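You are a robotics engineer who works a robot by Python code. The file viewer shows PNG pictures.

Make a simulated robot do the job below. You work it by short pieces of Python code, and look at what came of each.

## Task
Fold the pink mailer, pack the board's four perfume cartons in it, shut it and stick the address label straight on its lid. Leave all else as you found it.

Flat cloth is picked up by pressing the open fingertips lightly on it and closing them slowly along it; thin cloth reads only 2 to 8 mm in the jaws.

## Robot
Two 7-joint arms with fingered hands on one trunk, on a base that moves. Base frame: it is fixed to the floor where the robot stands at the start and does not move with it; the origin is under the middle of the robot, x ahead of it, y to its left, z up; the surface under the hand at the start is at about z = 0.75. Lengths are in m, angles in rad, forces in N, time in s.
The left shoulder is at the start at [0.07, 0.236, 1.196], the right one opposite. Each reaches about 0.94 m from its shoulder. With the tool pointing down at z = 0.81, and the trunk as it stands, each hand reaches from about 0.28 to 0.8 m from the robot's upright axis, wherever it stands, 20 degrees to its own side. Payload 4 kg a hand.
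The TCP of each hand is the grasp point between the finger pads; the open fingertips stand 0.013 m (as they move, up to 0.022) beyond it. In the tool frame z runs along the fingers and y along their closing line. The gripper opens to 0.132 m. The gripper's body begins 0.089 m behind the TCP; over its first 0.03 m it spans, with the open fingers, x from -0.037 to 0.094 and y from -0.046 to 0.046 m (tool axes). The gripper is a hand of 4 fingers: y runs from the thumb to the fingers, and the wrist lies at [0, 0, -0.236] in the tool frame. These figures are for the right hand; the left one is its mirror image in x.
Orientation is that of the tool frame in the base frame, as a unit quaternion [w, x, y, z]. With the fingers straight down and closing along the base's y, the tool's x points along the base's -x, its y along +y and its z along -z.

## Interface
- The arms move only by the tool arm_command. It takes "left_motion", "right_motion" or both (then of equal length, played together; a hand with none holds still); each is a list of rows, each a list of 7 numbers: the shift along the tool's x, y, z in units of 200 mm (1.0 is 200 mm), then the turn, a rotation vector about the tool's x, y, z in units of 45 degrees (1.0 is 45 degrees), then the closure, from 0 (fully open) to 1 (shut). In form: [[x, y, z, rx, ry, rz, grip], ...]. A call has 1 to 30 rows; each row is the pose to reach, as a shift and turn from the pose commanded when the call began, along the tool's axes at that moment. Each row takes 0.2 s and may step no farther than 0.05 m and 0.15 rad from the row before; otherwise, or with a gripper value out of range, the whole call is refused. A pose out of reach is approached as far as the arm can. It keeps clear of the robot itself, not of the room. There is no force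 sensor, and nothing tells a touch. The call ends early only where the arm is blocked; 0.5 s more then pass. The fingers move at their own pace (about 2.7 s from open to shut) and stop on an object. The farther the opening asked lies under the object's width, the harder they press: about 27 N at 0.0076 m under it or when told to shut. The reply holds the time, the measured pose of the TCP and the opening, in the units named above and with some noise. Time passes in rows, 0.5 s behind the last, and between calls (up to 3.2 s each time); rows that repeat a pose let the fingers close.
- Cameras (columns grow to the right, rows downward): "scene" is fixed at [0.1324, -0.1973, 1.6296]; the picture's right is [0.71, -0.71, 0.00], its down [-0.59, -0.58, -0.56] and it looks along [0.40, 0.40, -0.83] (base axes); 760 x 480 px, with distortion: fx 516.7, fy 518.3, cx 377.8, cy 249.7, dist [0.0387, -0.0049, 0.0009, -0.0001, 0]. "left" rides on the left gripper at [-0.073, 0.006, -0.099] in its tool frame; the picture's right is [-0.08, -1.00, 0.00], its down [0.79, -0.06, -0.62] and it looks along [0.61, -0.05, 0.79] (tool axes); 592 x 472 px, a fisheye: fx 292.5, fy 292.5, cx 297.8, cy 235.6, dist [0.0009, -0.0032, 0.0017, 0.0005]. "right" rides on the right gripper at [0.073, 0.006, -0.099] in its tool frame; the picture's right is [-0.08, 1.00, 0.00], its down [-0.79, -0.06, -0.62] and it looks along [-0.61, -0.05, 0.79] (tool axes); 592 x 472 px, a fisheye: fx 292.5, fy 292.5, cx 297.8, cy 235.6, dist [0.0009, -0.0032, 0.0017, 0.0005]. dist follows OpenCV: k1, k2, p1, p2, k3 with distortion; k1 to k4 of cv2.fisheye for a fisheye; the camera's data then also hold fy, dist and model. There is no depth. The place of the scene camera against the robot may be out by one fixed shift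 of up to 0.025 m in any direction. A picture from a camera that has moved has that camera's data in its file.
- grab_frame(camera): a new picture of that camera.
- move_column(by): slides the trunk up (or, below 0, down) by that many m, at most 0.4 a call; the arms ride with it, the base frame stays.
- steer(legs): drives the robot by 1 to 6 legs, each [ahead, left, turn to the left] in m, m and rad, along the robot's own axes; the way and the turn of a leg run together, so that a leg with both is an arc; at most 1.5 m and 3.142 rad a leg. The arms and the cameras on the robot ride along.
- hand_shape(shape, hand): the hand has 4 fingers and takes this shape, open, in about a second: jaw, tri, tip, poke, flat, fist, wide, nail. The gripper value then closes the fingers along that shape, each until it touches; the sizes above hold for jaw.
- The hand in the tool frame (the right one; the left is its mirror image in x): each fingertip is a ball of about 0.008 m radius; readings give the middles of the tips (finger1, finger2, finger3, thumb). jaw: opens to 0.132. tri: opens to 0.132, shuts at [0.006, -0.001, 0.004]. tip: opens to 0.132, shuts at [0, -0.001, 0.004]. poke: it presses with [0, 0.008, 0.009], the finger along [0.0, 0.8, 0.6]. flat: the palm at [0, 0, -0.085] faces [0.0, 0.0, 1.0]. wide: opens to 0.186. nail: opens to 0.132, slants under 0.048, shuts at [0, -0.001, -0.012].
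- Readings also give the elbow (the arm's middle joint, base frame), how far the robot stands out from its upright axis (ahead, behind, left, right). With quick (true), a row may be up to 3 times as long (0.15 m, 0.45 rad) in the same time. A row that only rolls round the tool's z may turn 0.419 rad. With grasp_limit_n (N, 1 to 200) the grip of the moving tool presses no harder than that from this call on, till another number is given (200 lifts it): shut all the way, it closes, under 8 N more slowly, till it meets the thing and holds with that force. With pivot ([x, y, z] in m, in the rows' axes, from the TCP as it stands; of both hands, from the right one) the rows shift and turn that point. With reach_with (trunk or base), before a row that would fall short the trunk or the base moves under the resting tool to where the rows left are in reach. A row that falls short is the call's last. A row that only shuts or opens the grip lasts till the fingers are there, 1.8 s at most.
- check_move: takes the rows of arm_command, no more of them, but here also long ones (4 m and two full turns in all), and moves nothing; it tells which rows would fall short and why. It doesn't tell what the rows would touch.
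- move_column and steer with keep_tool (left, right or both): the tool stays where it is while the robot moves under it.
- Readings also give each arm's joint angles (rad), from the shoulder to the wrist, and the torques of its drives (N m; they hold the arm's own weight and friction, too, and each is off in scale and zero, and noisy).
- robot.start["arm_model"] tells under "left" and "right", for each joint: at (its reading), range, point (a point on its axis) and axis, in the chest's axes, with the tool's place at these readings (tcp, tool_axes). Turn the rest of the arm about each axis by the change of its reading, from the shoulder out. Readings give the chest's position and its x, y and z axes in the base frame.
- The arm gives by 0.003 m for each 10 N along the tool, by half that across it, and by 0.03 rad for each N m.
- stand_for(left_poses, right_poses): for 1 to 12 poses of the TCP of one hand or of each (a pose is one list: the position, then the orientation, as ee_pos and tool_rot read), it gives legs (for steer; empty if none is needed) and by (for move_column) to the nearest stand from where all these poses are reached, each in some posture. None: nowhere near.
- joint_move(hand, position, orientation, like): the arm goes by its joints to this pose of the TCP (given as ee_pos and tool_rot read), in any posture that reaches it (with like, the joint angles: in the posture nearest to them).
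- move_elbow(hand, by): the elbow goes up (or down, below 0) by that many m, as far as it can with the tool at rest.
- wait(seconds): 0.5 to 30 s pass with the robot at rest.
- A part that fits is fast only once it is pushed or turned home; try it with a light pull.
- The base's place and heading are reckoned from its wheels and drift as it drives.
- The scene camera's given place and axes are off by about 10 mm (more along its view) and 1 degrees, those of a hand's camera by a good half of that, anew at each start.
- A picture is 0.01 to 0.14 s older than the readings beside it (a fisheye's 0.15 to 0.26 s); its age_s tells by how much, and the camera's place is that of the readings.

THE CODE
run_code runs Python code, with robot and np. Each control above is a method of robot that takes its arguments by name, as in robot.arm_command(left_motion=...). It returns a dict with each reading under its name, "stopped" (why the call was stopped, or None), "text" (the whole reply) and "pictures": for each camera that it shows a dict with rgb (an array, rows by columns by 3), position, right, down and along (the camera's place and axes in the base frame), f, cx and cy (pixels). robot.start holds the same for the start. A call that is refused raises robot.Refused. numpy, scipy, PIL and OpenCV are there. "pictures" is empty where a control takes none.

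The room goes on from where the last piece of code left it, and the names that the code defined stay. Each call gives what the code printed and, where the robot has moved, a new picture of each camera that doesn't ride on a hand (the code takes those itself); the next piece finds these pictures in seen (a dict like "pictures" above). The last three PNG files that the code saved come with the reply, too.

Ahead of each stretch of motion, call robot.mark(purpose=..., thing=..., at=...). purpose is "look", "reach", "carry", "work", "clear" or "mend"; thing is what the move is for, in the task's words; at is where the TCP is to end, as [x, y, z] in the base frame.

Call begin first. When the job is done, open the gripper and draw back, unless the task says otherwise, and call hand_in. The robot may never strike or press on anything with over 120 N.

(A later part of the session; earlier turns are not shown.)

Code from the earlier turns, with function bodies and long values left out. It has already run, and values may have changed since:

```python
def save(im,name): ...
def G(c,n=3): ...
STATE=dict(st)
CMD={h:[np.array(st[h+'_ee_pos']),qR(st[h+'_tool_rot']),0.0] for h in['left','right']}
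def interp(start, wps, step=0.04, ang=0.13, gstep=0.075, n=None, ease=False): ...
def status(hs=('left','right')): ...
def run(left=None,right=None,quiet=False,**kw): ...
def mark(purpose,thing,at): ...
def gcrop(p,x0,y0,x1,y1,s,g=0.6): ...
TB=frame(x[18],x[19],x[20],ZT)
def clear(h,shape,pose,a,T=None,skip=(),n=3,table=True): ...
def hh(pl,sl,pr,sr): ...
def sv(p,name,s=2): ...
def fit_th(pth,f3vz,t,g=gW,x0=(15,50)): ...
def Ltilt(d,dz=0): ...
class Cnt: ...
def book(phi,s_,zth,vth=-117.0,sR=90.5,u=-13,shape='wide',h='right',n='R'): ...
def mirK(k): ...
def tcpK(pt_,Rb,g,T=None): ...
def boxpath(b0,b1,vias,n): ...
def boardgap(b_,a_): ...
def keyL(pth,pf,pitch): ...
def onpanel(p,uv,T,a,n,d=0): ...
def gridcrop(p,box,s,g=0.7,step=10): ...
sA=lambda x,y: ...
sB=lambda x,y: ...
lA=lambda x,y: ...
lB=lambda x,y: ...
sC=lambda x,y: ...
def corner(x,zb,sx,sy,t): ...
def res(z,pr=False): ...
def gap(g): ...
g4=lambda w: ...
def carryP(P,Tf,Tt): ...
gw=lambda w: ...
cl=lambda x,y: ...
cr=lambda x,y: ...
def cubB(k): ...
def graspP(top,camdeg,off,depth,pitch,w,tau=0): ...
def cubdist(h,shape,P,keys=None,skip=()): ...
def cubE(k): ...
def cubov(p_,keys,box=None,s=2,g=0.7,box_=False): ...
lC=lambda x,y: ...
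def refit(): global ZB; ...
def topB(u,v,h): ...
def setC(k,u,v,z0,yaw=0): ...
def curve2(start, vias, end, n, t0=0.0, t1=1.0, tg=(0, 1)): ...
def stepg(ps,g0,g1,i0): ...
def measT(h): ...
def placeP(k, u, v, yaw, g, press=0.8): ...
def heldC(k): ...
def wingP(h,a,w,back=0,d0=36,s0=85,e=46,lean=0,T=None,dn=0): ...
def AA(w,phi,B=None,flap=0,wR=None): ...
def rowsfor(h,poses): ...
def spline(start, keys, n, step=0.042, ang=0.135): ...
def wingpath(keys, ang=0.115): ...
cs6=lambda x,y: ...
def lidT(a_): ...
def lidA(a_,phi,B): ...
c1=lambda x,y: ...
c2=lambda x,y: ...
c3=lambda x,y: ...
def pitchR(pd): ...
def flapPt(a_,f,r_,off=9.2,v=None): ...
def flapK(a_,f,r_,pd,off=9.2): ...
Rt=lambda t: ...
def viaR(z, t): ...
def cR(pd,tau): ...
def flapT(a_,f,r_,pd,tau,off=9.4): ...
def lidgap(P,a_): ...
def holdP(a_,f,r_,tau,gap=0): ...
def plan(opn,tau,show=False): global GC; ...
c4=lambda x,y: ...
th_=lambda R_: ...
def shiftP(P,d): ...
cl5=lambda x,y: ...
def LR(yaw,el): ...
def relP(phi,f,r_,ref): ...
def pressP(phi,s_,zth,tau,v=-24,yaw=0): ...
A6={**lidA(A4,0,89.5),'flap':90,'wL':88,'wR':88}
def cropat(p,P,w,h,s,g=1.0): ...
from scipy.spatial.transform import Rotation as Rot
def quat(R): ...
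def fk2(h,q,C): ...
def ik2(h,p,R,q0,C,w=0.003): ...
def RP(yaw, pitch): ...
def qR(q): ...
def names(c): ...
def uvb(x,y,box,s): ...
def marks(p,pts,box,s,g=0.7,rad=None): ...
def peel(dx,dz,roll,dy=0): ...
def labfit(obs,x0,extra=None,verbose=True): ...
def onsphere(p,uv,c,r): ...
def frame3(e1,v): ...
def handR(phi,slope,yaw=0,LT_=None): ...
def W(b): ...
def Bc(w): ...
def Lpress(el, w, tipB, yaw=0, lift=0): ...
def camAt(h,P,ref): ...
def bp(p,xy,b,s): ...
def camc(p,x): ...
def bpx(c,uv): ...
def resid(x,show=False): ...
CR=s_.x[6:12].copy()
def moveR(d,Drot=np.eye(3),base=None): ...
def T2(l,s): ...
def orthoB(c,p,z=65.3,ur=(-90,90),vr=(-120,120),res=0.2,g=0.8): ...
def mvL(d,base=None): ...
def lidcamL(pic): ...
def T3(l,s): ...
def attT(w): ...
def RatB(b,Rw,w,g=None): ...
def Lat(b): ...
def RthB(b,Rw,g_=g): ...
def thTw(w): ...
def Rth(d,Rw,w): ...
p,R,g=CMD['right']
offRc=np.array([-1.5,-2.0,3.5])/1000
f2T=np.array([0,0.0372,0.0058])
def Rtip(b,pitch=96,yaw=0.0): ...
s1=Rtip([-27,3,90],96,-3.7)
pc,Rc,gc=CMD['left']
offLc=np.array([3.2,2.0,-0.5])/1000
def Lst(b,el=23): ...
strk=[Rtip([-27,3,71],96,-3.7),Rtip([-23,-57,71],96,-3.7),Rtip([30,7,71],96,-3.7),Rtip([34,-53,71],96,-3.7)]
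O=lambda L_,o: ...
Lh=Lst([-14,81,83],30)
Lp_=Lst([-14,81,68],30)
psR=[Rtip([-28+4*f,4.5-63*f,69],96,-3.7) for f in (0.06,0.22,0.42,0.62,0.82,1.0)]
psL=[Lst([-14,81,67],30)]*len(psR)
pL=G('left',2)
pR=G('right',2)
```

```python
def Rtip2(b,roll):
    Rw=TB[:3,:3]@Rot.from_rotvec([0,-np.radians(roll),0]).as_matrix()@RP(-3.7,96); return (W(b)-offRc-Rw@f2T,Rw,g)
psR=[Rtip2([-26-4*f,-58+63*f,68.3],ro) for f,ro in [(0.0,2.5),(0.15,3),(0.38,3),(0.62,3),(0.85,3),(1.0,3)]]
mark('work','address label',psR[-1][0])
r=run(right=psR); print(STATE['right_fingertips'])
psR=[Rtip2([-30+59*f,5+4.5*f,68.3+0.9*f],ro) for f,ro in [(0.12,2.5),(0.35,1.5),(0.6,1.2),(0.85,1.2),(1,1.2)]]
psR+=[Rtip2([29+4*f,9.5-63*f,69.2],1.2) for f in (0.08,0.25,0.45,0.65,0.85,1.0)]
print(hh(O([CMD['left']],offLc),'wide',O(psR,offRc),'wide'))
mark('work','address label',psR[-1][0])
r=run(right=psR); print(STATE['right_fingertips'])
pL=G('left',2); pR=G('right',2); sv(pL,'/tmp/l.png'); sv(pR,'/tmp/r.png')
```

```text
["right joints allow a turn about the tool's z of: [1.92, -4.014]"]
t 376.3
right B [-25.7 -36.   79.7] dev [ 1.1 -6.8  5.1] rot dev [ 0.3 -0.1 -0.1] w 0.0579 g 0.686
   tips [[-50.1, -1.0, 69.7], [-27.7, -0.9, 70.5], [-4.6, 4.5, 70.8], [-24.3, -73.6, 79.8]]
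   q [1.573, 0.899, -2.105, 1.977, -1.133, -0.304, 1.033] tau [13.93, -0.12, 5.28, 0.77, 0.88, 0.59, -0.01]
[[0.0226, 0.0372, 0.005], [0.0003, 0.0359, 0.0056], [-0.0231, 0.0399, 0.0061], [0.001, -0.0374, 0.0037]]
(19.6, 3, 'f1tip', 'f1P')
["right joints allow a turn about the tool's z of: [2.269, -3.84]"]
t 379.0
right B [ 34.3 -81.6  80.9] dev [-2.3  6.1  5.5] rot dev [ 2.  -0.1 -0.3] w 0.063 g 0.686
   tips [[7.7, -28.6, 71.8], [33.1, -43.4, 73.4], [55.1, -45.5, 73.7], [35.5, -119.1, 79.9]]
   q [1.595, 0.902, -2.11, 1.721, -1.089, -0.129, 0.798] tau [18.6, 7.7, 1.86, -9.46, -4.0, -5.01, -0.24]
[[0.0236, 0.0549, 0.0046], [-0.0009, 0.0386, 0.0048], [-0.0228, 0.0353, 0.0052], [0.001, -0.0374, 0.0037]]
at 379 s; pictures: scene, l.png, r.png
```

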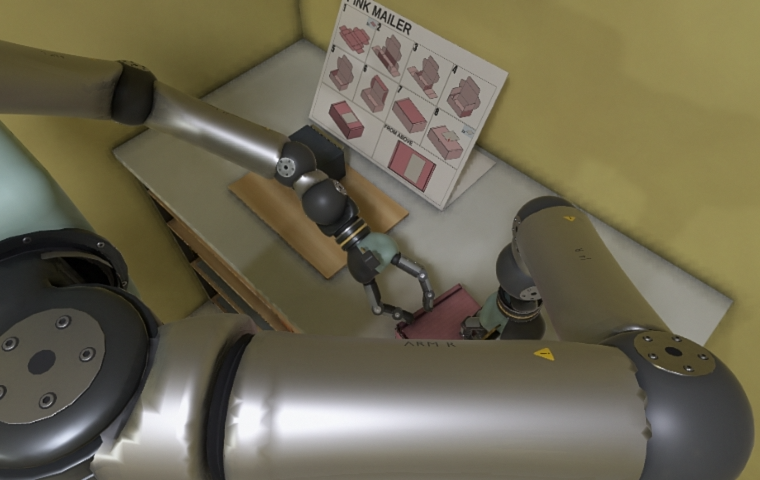

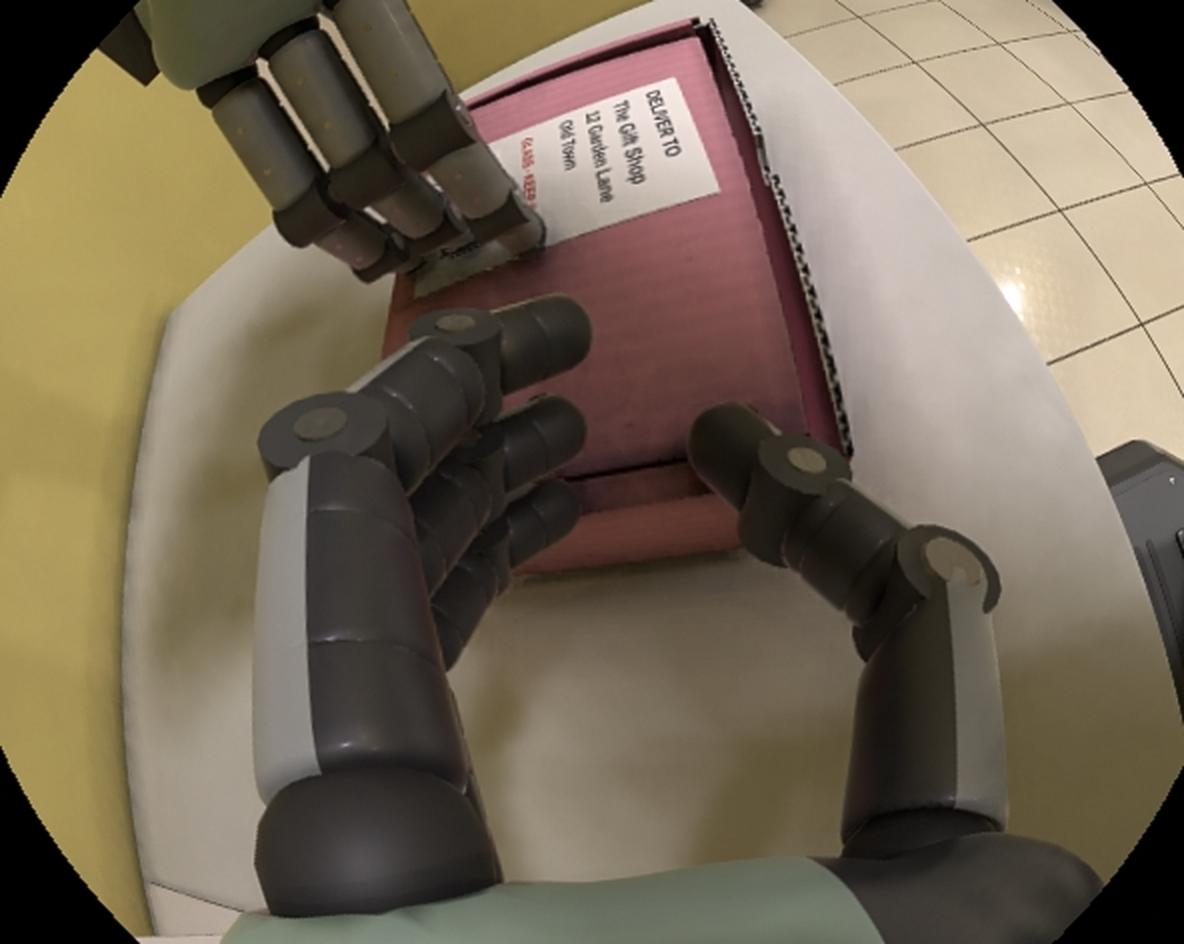

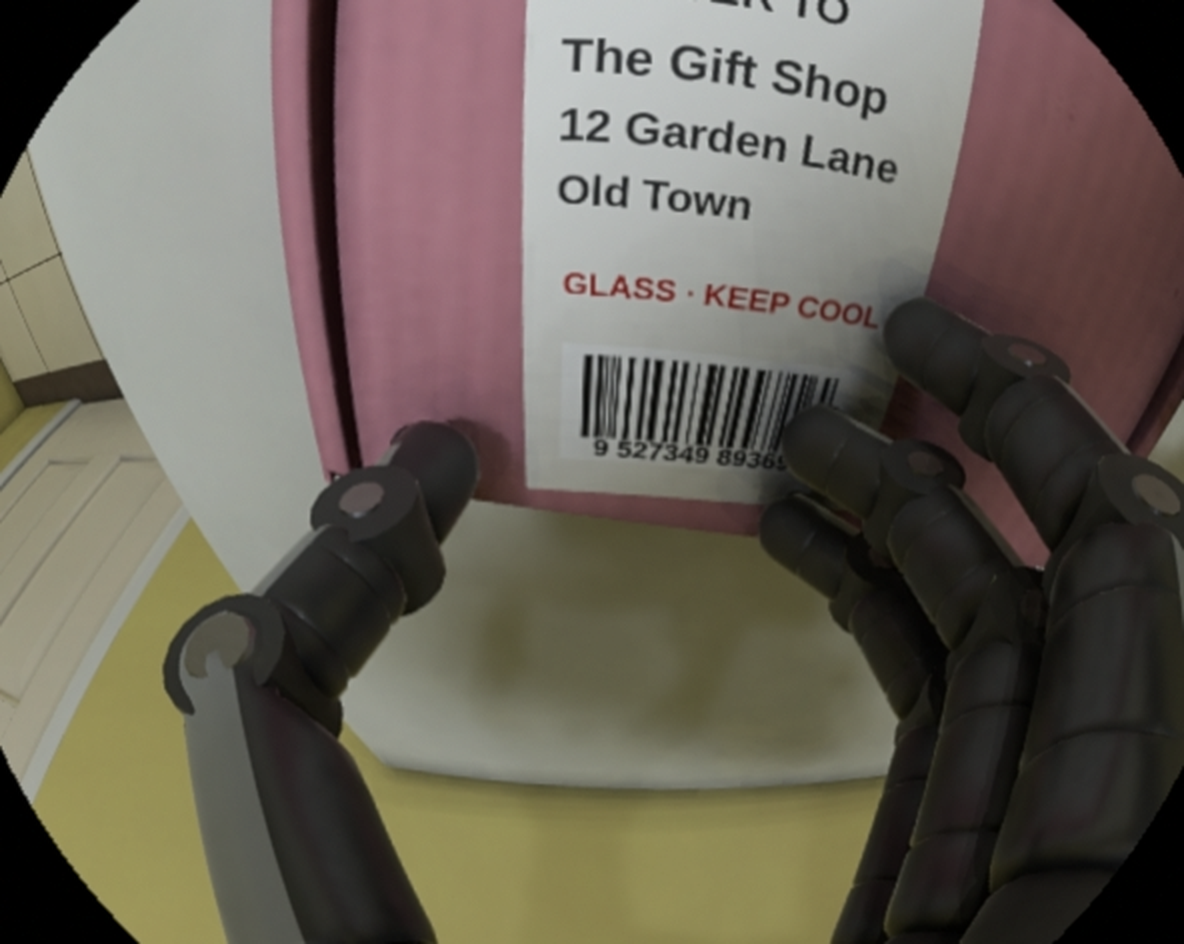

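```python
save(gcrop(pL,190,70,320,170,9,0.6),'/tmp/l.png'); save(gcrop(pR,370,110,560,280,6,0.55),'/tmp/r.png')
cL2=lidcamL(pL); save(orthoB(cL2,pL,vr=(-160,80)),'/tmp/o.png')
status()
```

```text
left B [-19.5  68.   84.5] dev [ 2.4 -9.2  5.6] rot dev [-1.  -0.1  0.3] w 0.0227 g 0.869
   tips [[-12.6, 49.5, 108.0], [-2.1, 59.7, 90.8], [9.3, 69.0, 72.8], [-35.8, 68.4, 75.0]]
   q [0.819, 0.332, -1.475, 1.487, -0.443, 0.035, 1.778] tau [11.5, 6.37, 0.75, 1.09, -2.67, -1.09, -0.21]
right B [ 34.3 -81.6  80.9] dev [-2.3  6.1  5.5] rot dev [ 2.  -0.1 -0.3] w 0.063 g 0.686
   tips [[7.7, -28.6, 71.8], [33.1, -43.4, 73.4], [55.1, -45.5, 73.7], [35.5, -119.1, 79.9]]
   q [1.595, 0.902, -2.11, 1.721, -1.089, -0.129, 0.798] tau [18.6, 7.7, 1.86, -9.46, -4.0, -5.01, -0.24]
at 379 s; pictures: l.png, r.png, o.png
```

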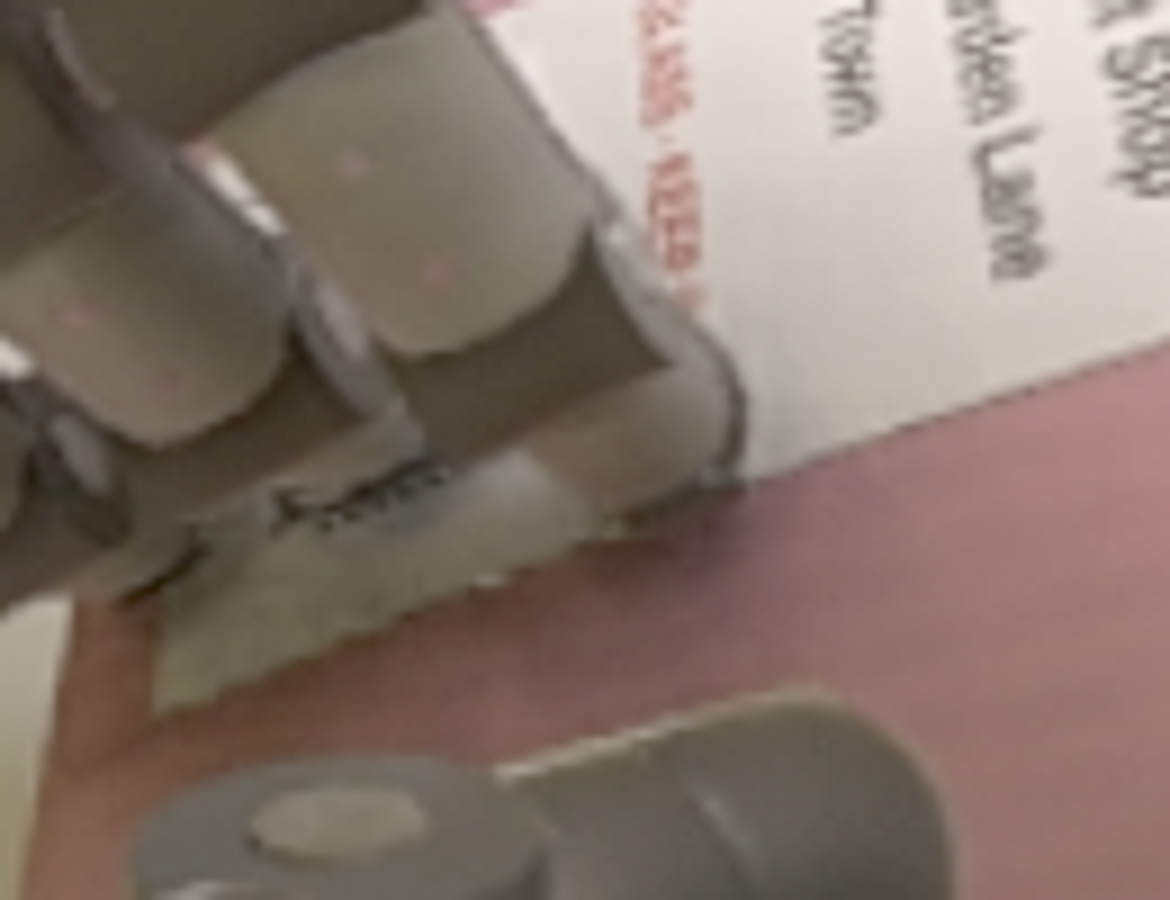

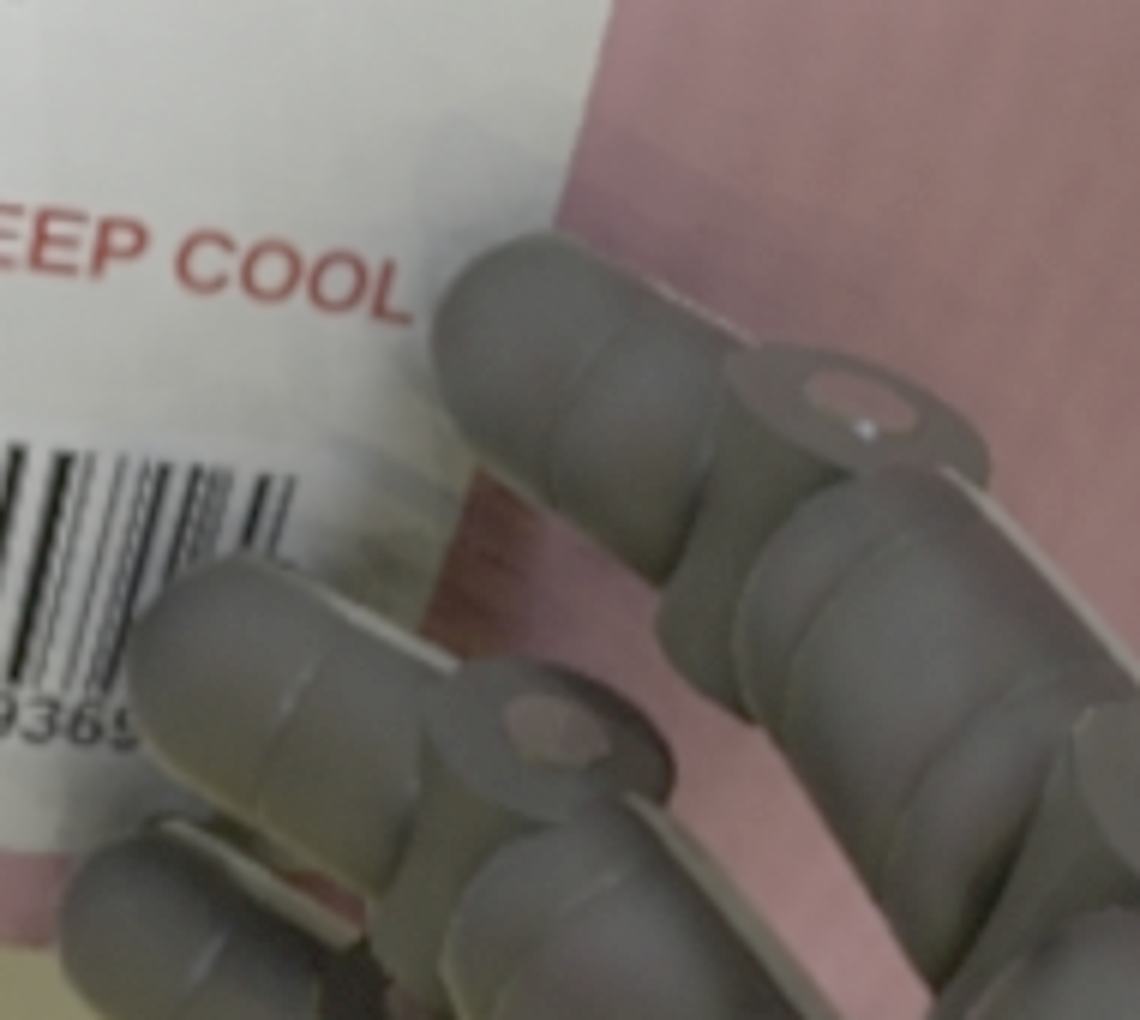

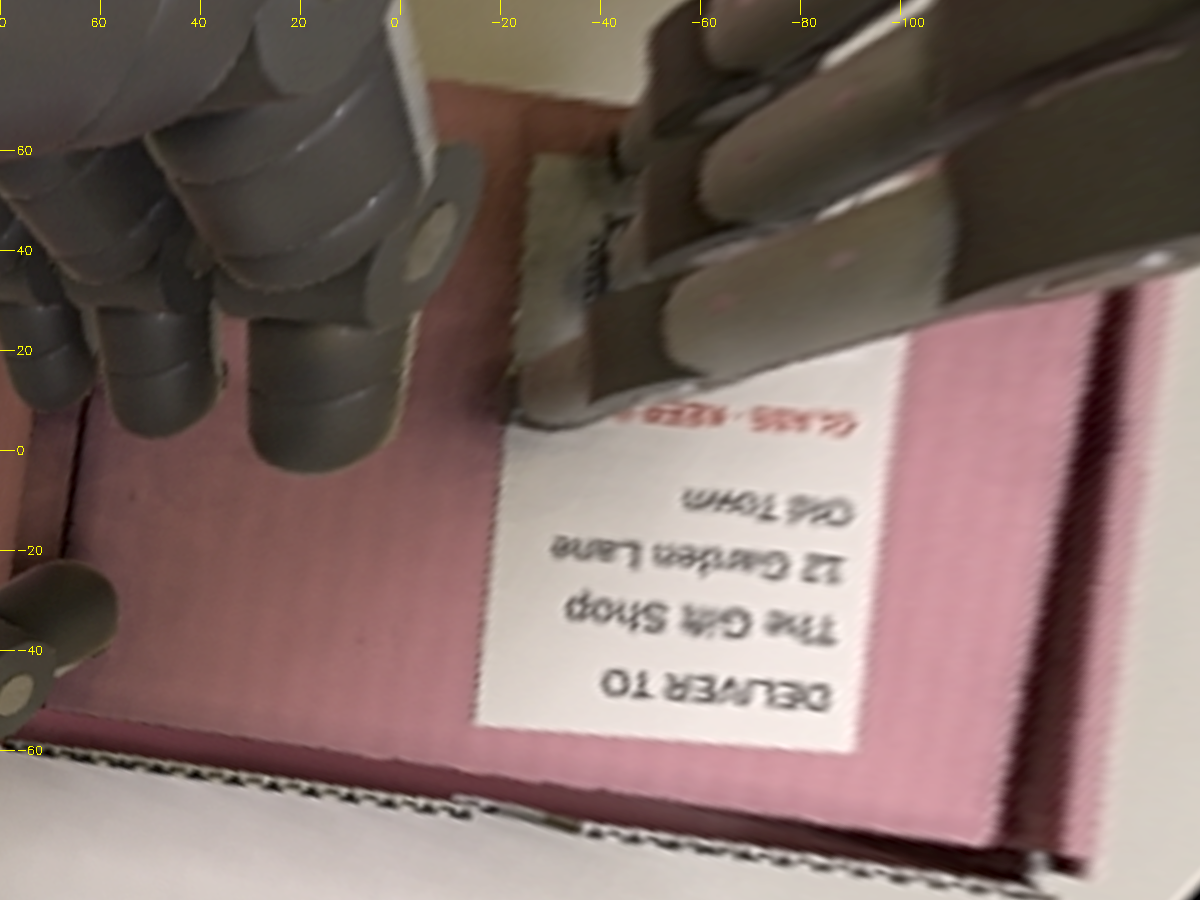

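```python
p,R,g=CMD['right']
def mvR(d): return (p+TB[:3,:3]@np.array(d,float)/1000,R,g)
psR=[mvR(d) for d in [(0,6,0.5),(0,14,1.5),(0,22,2.5),(0,30,3.5),(0,36,5)]]
mark('mend','address label',psR[-1][0])
r=run(right=psR); print(STATE['right_fingertips']); status(('left',))
pL=G('left',2); pR=G('right',2); sv(pL,'/tmp/l.png'); sv(pR,'/tmp/r.png')
```

```text
["right joints allow a turn about the tool's z of: [2.094, -4.014]"]
t 380.5
right B [ 35.2 -55.7  81.7] dev [-1.3 -4.   1.3] rot dev [ 0.  -0.2 -0.3] w 0.0582 g 0.686
   tips [[10.6, -22.4, 72.9], [34.1, -17.8, 72.9], [55.4, -17.2, 73.1], [37.4, -95.1, 81.4]]
   q [1.583, 0.831, -2.086, 1.731, -1.133, -0.159, 0.883] tau [18.2, -0.56, 7.53, -0.68, -0.05, -0.03, 0.02]
[[0.0228, 0.0354, 0.0045], [-0.0009, 0.0386, 0.0048], [-0.0222, 0.038, 0.0051], [0.0002, -0.0392, 0.0045]]
left B [-19.5  72.1  86.2] dev [ 2.4 -5.1  7.3] rot dev [-0.5  0.2 -0. ] w 0.0271 g 0.869
   tips [[-12.6, 53.4, 109.5], [-2.2, 63.7, 92.3], [8.9, 74.4, 74.1], [-38.0, 74.1, 74.9]]
   q [0.826, 0.342, -1.473, 1.497, -0.457, 0.037, 1.785] tau [11.16, 2.6, 0.22, 1.31, -1.83, -1.14, -0.16]
at 380 s; pictures: scene, l.png, r.png
```

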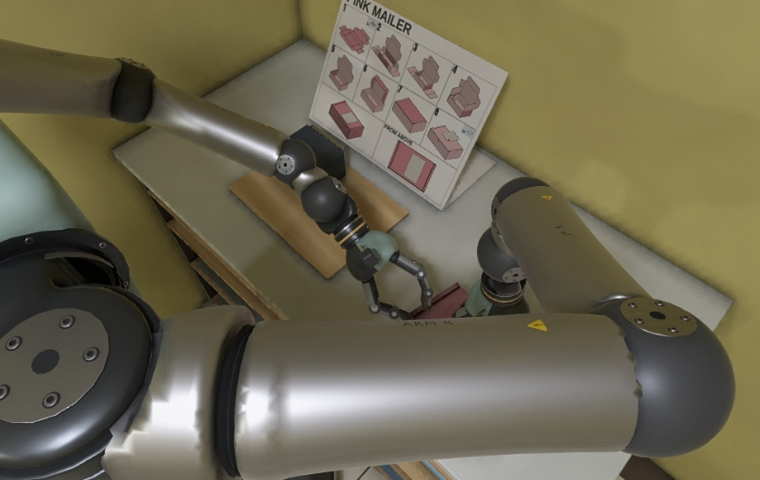

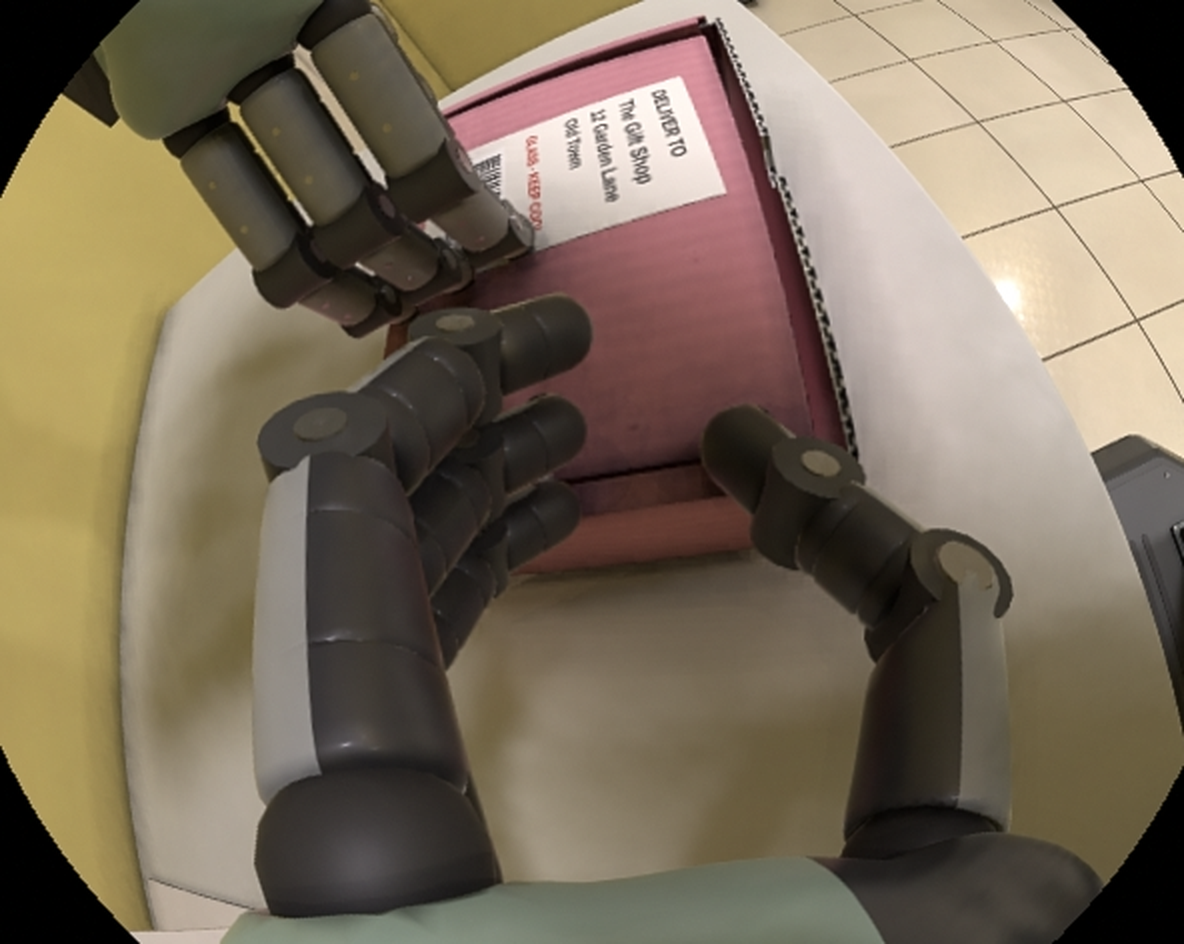

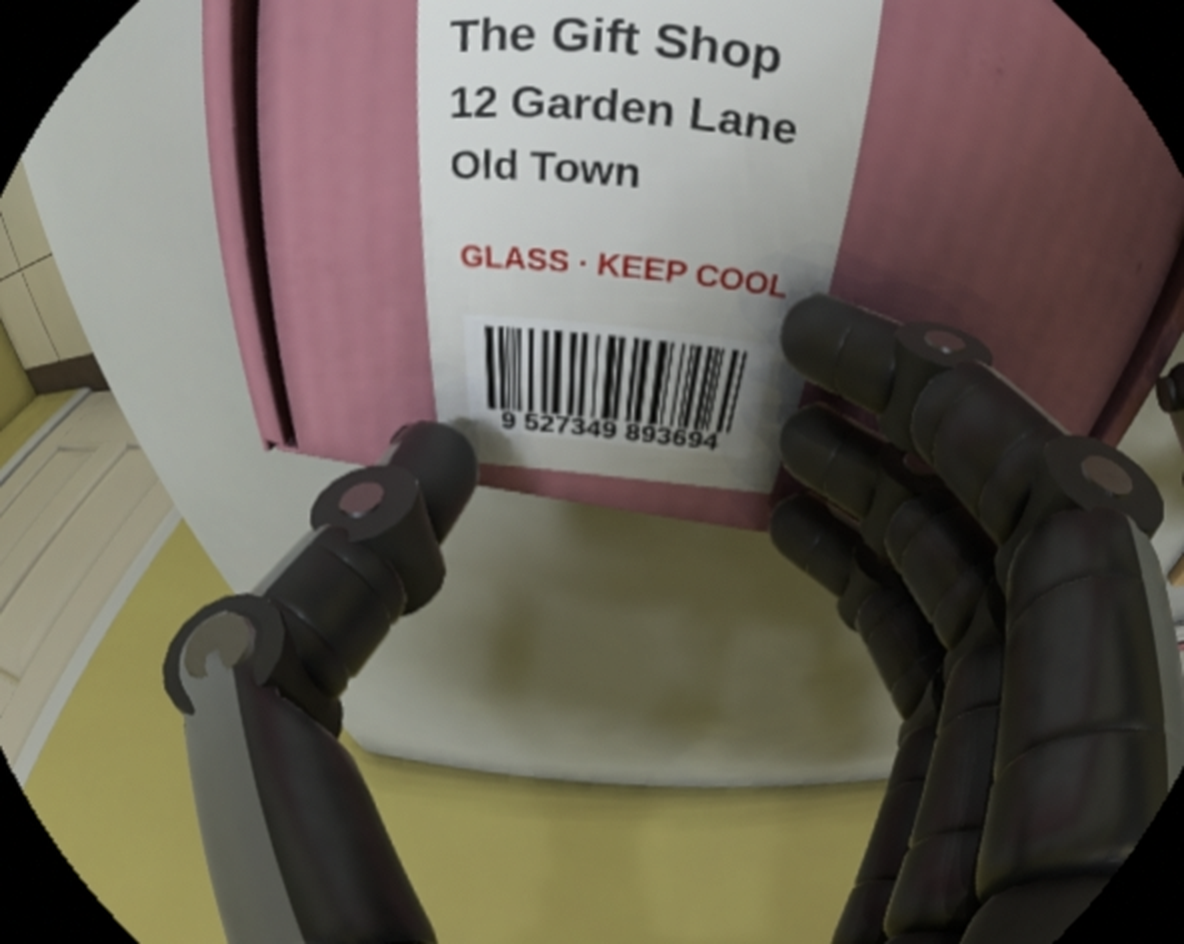

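```python
p,R,g=CMD['right']; pc,Rc,gc=CMD['left']
psR=[mvR(d) for d in [(0,4,1),(0,7,5),(0,4,13),(0,-8,20),(0,-20,22)]]
psL=[mvL(d) for d in [(0,-2,6),(0,-3,14),(0,3,28),(0,16,50),(0,28,68)]]
print(hh(O(psL,offLc),'wide',O(psR,offRc),'wide'))
mark('mend','address label',psR[-1][0])
r=run(left=psL,right=psR); print(STATE['right_fingertips'])
pL=G('left',4); pR=G('right',4); sv(pL,'/tmp/l.png'); sv(pR,'/tmp/r.png')
cR2=camc(pR,CR*[1,1,0.6,0.5,0.5,0.5]); save(orthoB(cR2,pR,vr=(-160,80)),'/tmp/o.png')
```

```text
(36.2, 1, 'f1tip', 'f1P')
["left joints allow a turn about the tool's z of: [5.411, -1.571]", "right joints allow a turn about the tool's z of: [2.269, -3.84]"]
t 382.0
left B [-20.5 102.9 148. ] dev [ 1.4 -2.3  1.1] rot dev [ 0.3  0.2 -0.1] w 0.0264 g 0.869
   tips [[-13.7, 83.8, 171.1], [-3.2, 94.4, 154.0], [7.9, 105.4, 136.0], [-39.1, 105.1, 136.8]]
   q [0.895, 0.463, -1.417, 1.707, -0.548, -0.021, 1.902] tau [15.42, -0.85, 7.64, 4.95, 1.28, 0.43, 0.04]
right B [ 35.  -77.8 103.4] dev [-1.5 -6.1  1. ] rot dev [ 0.  -0.2 -0.3] w 0.0579 g 0.686
   tips [[10.0, -42.6, 94.7], [33.6, -42.3, 94.2], [55.2, -39.3, 94.8], [37.2, -117.2, 103.1]]
   q [1.646, 0.89, -2.107, 1.765, -1.154, -0.133, 0.85] tau [18.7, 0.04, 8.17, 0.23, -0.09, -0.09, 0.02]
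[[0.0231, 0.0373, 0.0042], [-0.0005, 0.0363, 0.0054], [-0.0222, 0.038, 0.0051], [0.0002, -0.0392, 0.0045]]
at 382 s; pictures: scene, l.png, r.png, o.png
```

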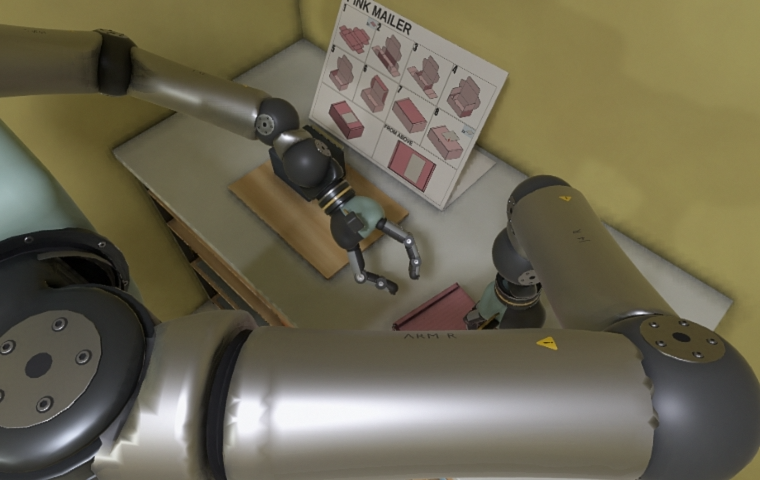

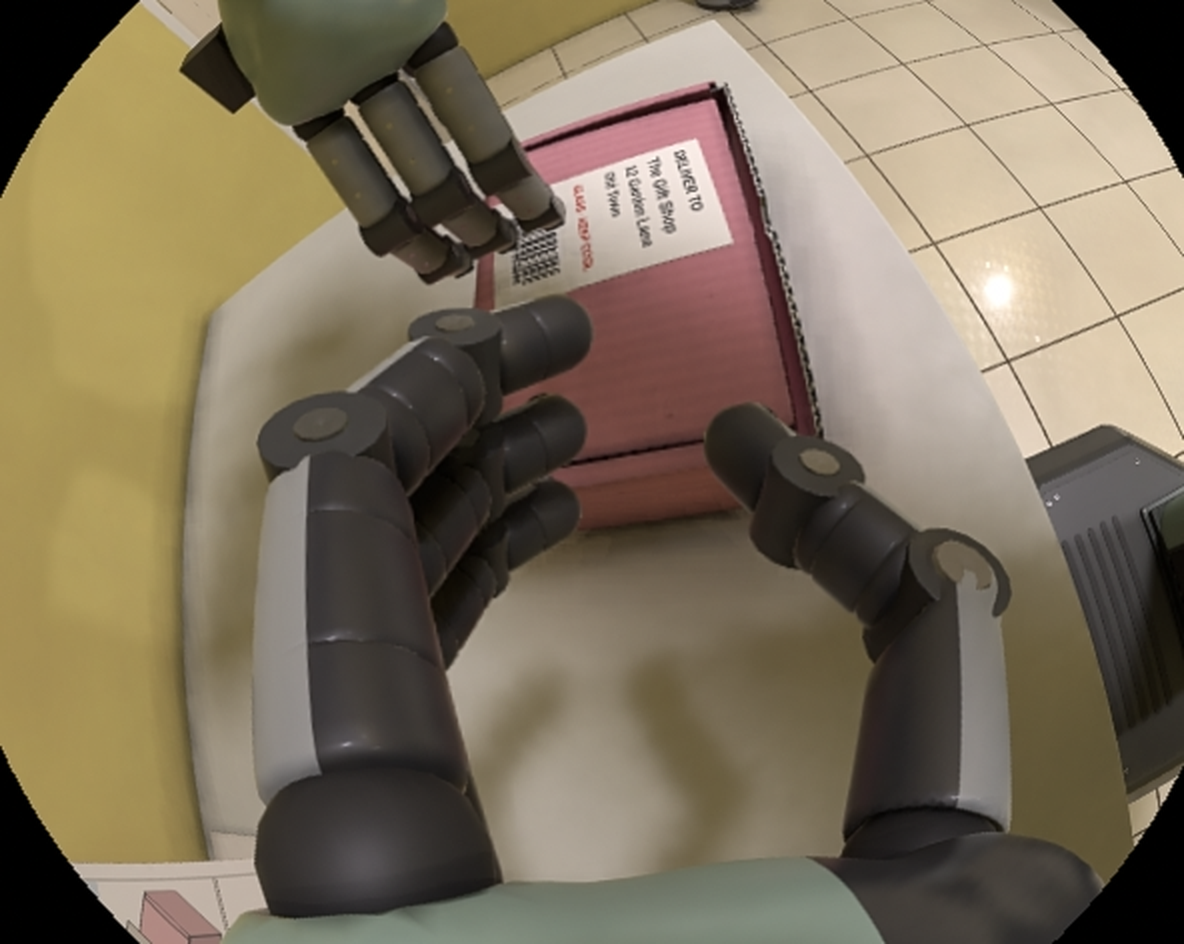

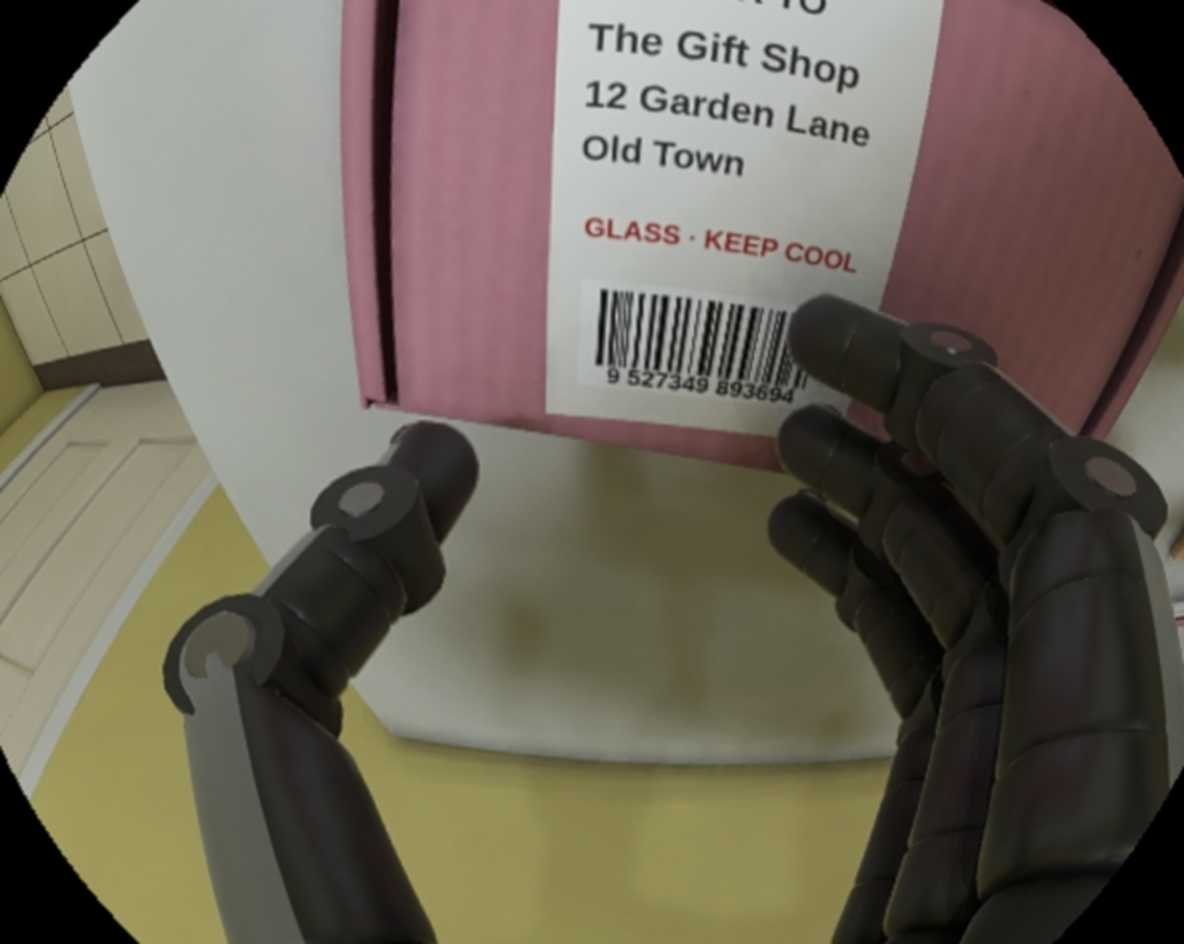

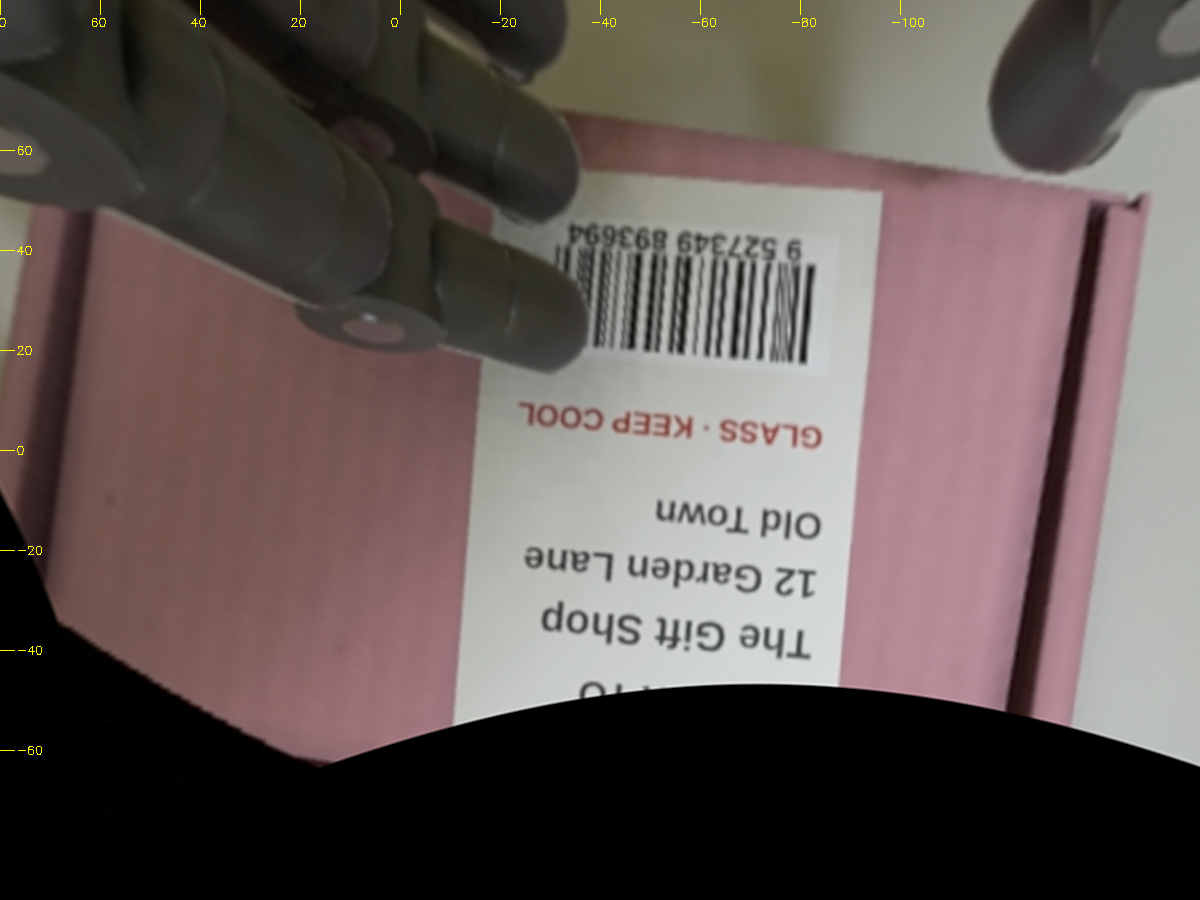

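```python
import inspect
status()
pl=G('left',1); pr=G('right',1); ps=G('scene',1)
sv(pl,'/tmp/l.png'); sv(pr,'/tmp/r.png'); sv(ps,'/tmp/s.png')
print(CMD)
print(g, offRc, f2T)
```

```text
left B [-20.5 102.9 148. ] dev [ 1.4 -2.3  1.1] rot dev [ 0.3  0.2 -0.1] w 0.0264 g 0.869
   tips [[-13.7, 83.8, 171.1], [-3.2, 94.4, 154.0], [7.9, 105.4, 136.0], [-39.1, 105.1, 136.8]]
   q [0.895, 0.463, -1.417, 1.707, -0.548, -0.021, 1.902] tau [15.42, -0.85, 7.64, 4.95, 1.28, 0.43, 0.04]
right B [ 35.  -77.8 103.4] dev [-1.5 -6.1  1. ] rot dev [ 0.  -0.2 -0.3] w 0.0579 g 0.686
   tips [[10.0, -42.6, 94.7], [33.6, -42.3, 94.2], [55.2, -39.3, 94.8], [37.2, -117.2, 103.1]]
   q [1.646, 0.89, -2.107, 1.765, -1.154, -0.133, 0.85] tau [18.7, 0.04, 8.17, 0.23, -0.09, -0.09, 0.02]
{'left': [array([0.449 , 0.0616, 0.8988]), array([[ 0.4963,  0.8681,  0.0085],
       [ 0.437 , -0.2414, -0.8665],
       [-0.7501,  0.4337, -0.4992]]), 0.8689826302729529], 'right': [array([ 0.4973, -0.1184,  0.8543]), array([[-0.9997, -0.006 ,  0.0216],
       [-0.0082,  0.9944, -0.1057],
       [-0.0209, -0.1058, -0.9942]]), 0.6856052722858132]}
0.6856052722858132 [-0.0015 -0.002   0.0035] [0.     0.0372 0.0058]
at 382 s; pictures: l.png, r.png, s.png
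```

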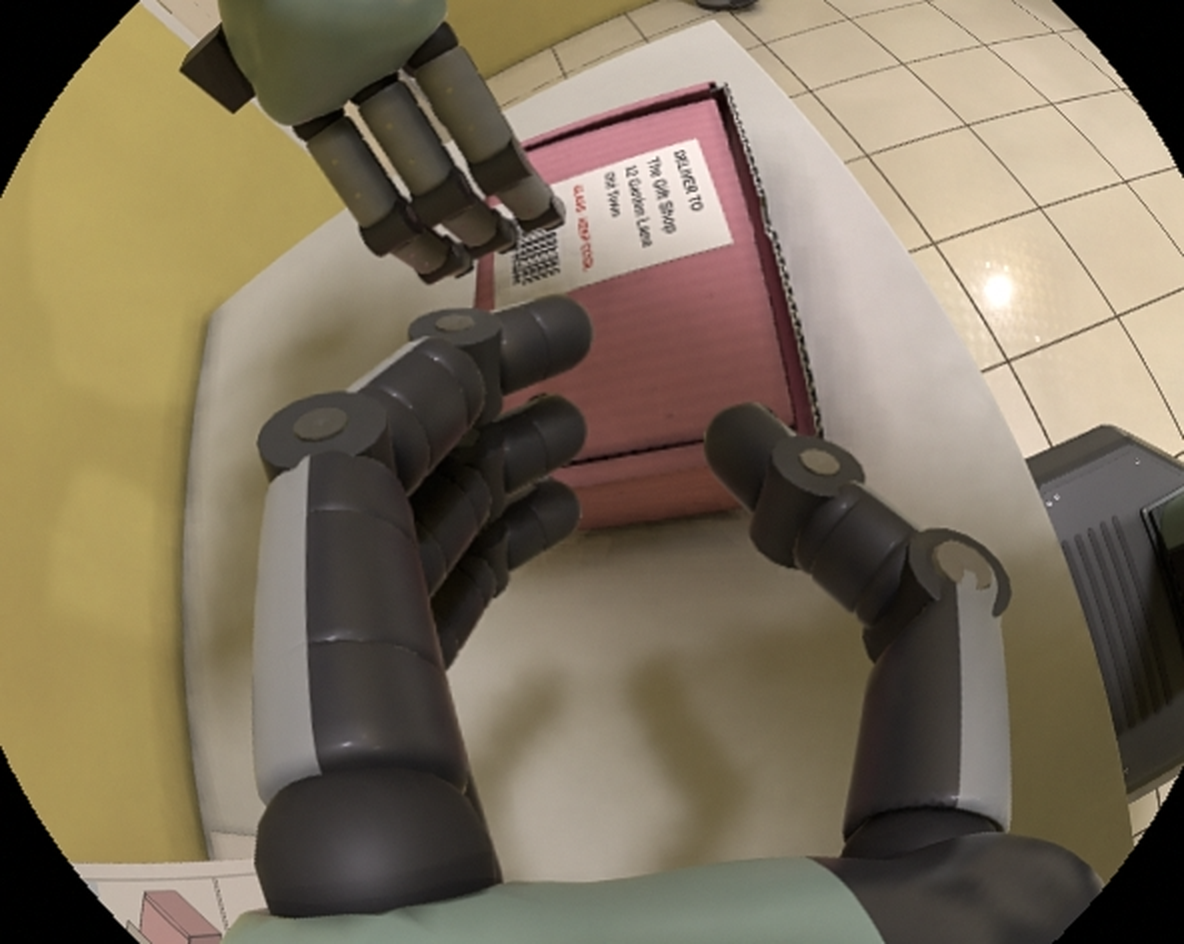

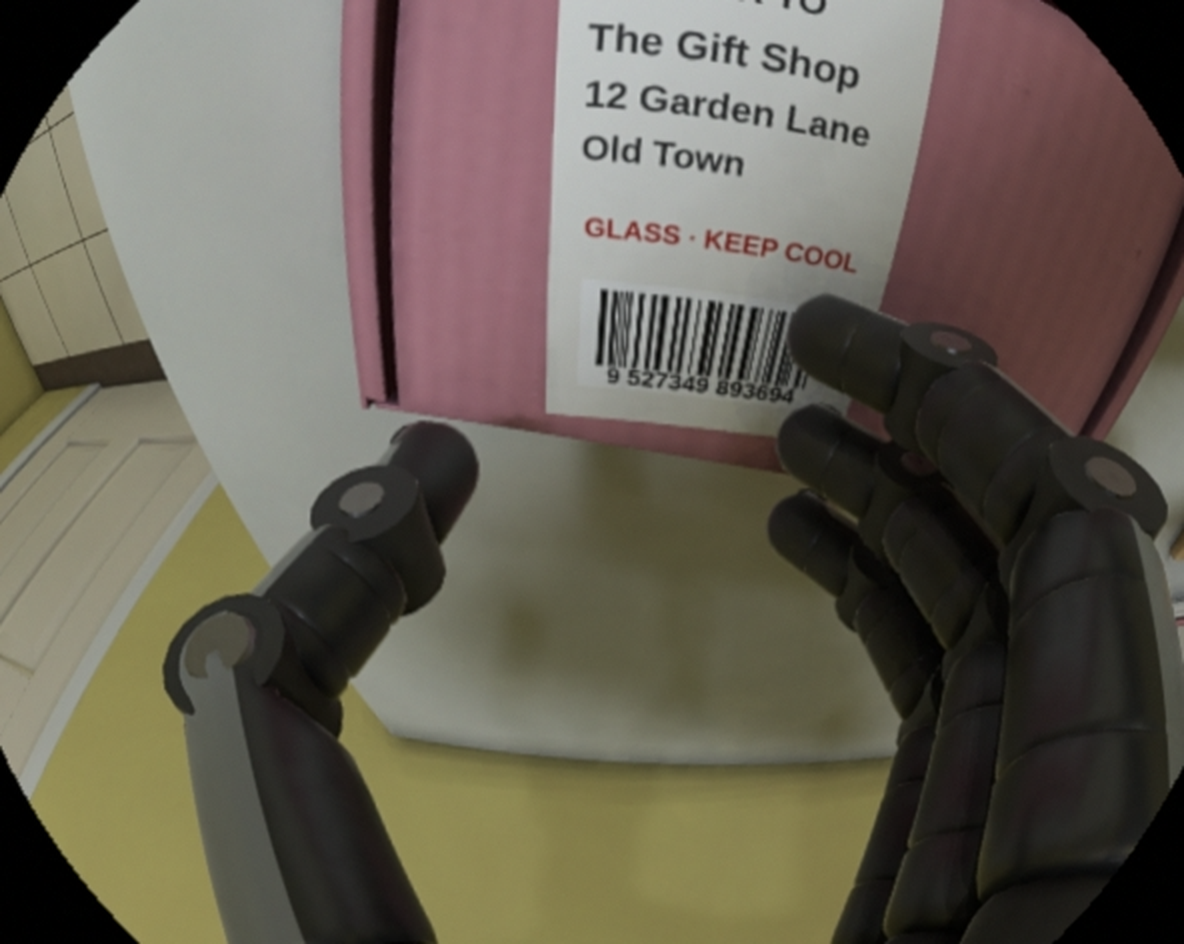

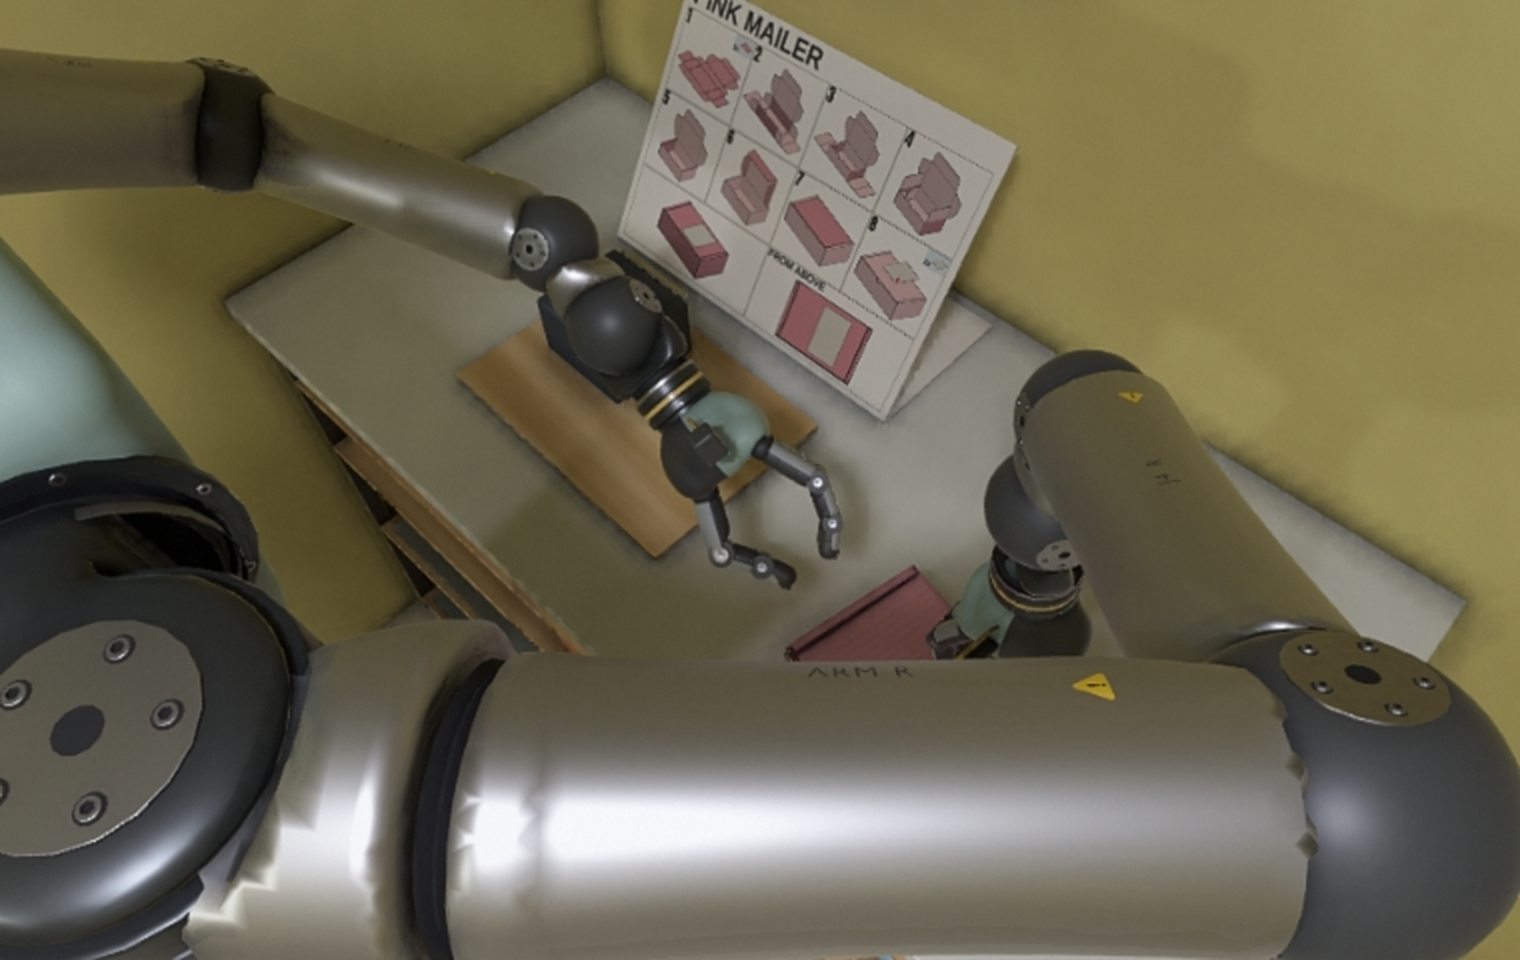

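```python
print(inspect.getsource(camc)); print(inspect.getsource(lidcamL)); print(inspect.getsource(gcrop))
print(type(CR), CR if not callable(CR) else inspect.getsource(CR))
save(gcrop(ps,300,80,490,215,6,0.8),'/tmp/card.png')
try:
    im=orthoB(camc(pr,CR),pr,vr=(-140,100)); save(im,'/tmp/or.png')
except Exception as e: print('e1',e)
try:
    im=orthoB(lidcamL(pl),pl,vr=(-140,100)); save(im,'/tmp/ol.png')
except Exception as e: print('e2',e)
```

```text
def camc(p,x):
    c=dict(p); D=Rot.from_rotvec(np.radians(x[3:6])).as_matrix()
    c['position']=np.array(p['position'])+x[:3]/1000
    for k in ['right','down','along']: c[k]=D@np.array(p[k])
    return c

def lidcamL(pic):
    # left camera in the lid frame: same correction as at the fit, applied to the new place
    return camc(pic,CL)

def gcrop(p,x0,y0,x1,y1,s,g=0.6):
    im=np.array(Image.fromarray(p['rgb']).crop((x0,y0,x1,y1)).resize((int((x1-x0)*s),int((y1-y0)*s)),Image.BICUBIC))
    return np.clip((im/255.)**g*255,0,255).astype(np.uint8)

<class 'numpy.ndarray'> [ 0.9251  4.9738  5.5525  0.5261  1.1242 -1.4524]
at 382 s; pictures: card.png, or.png, ol.png
```

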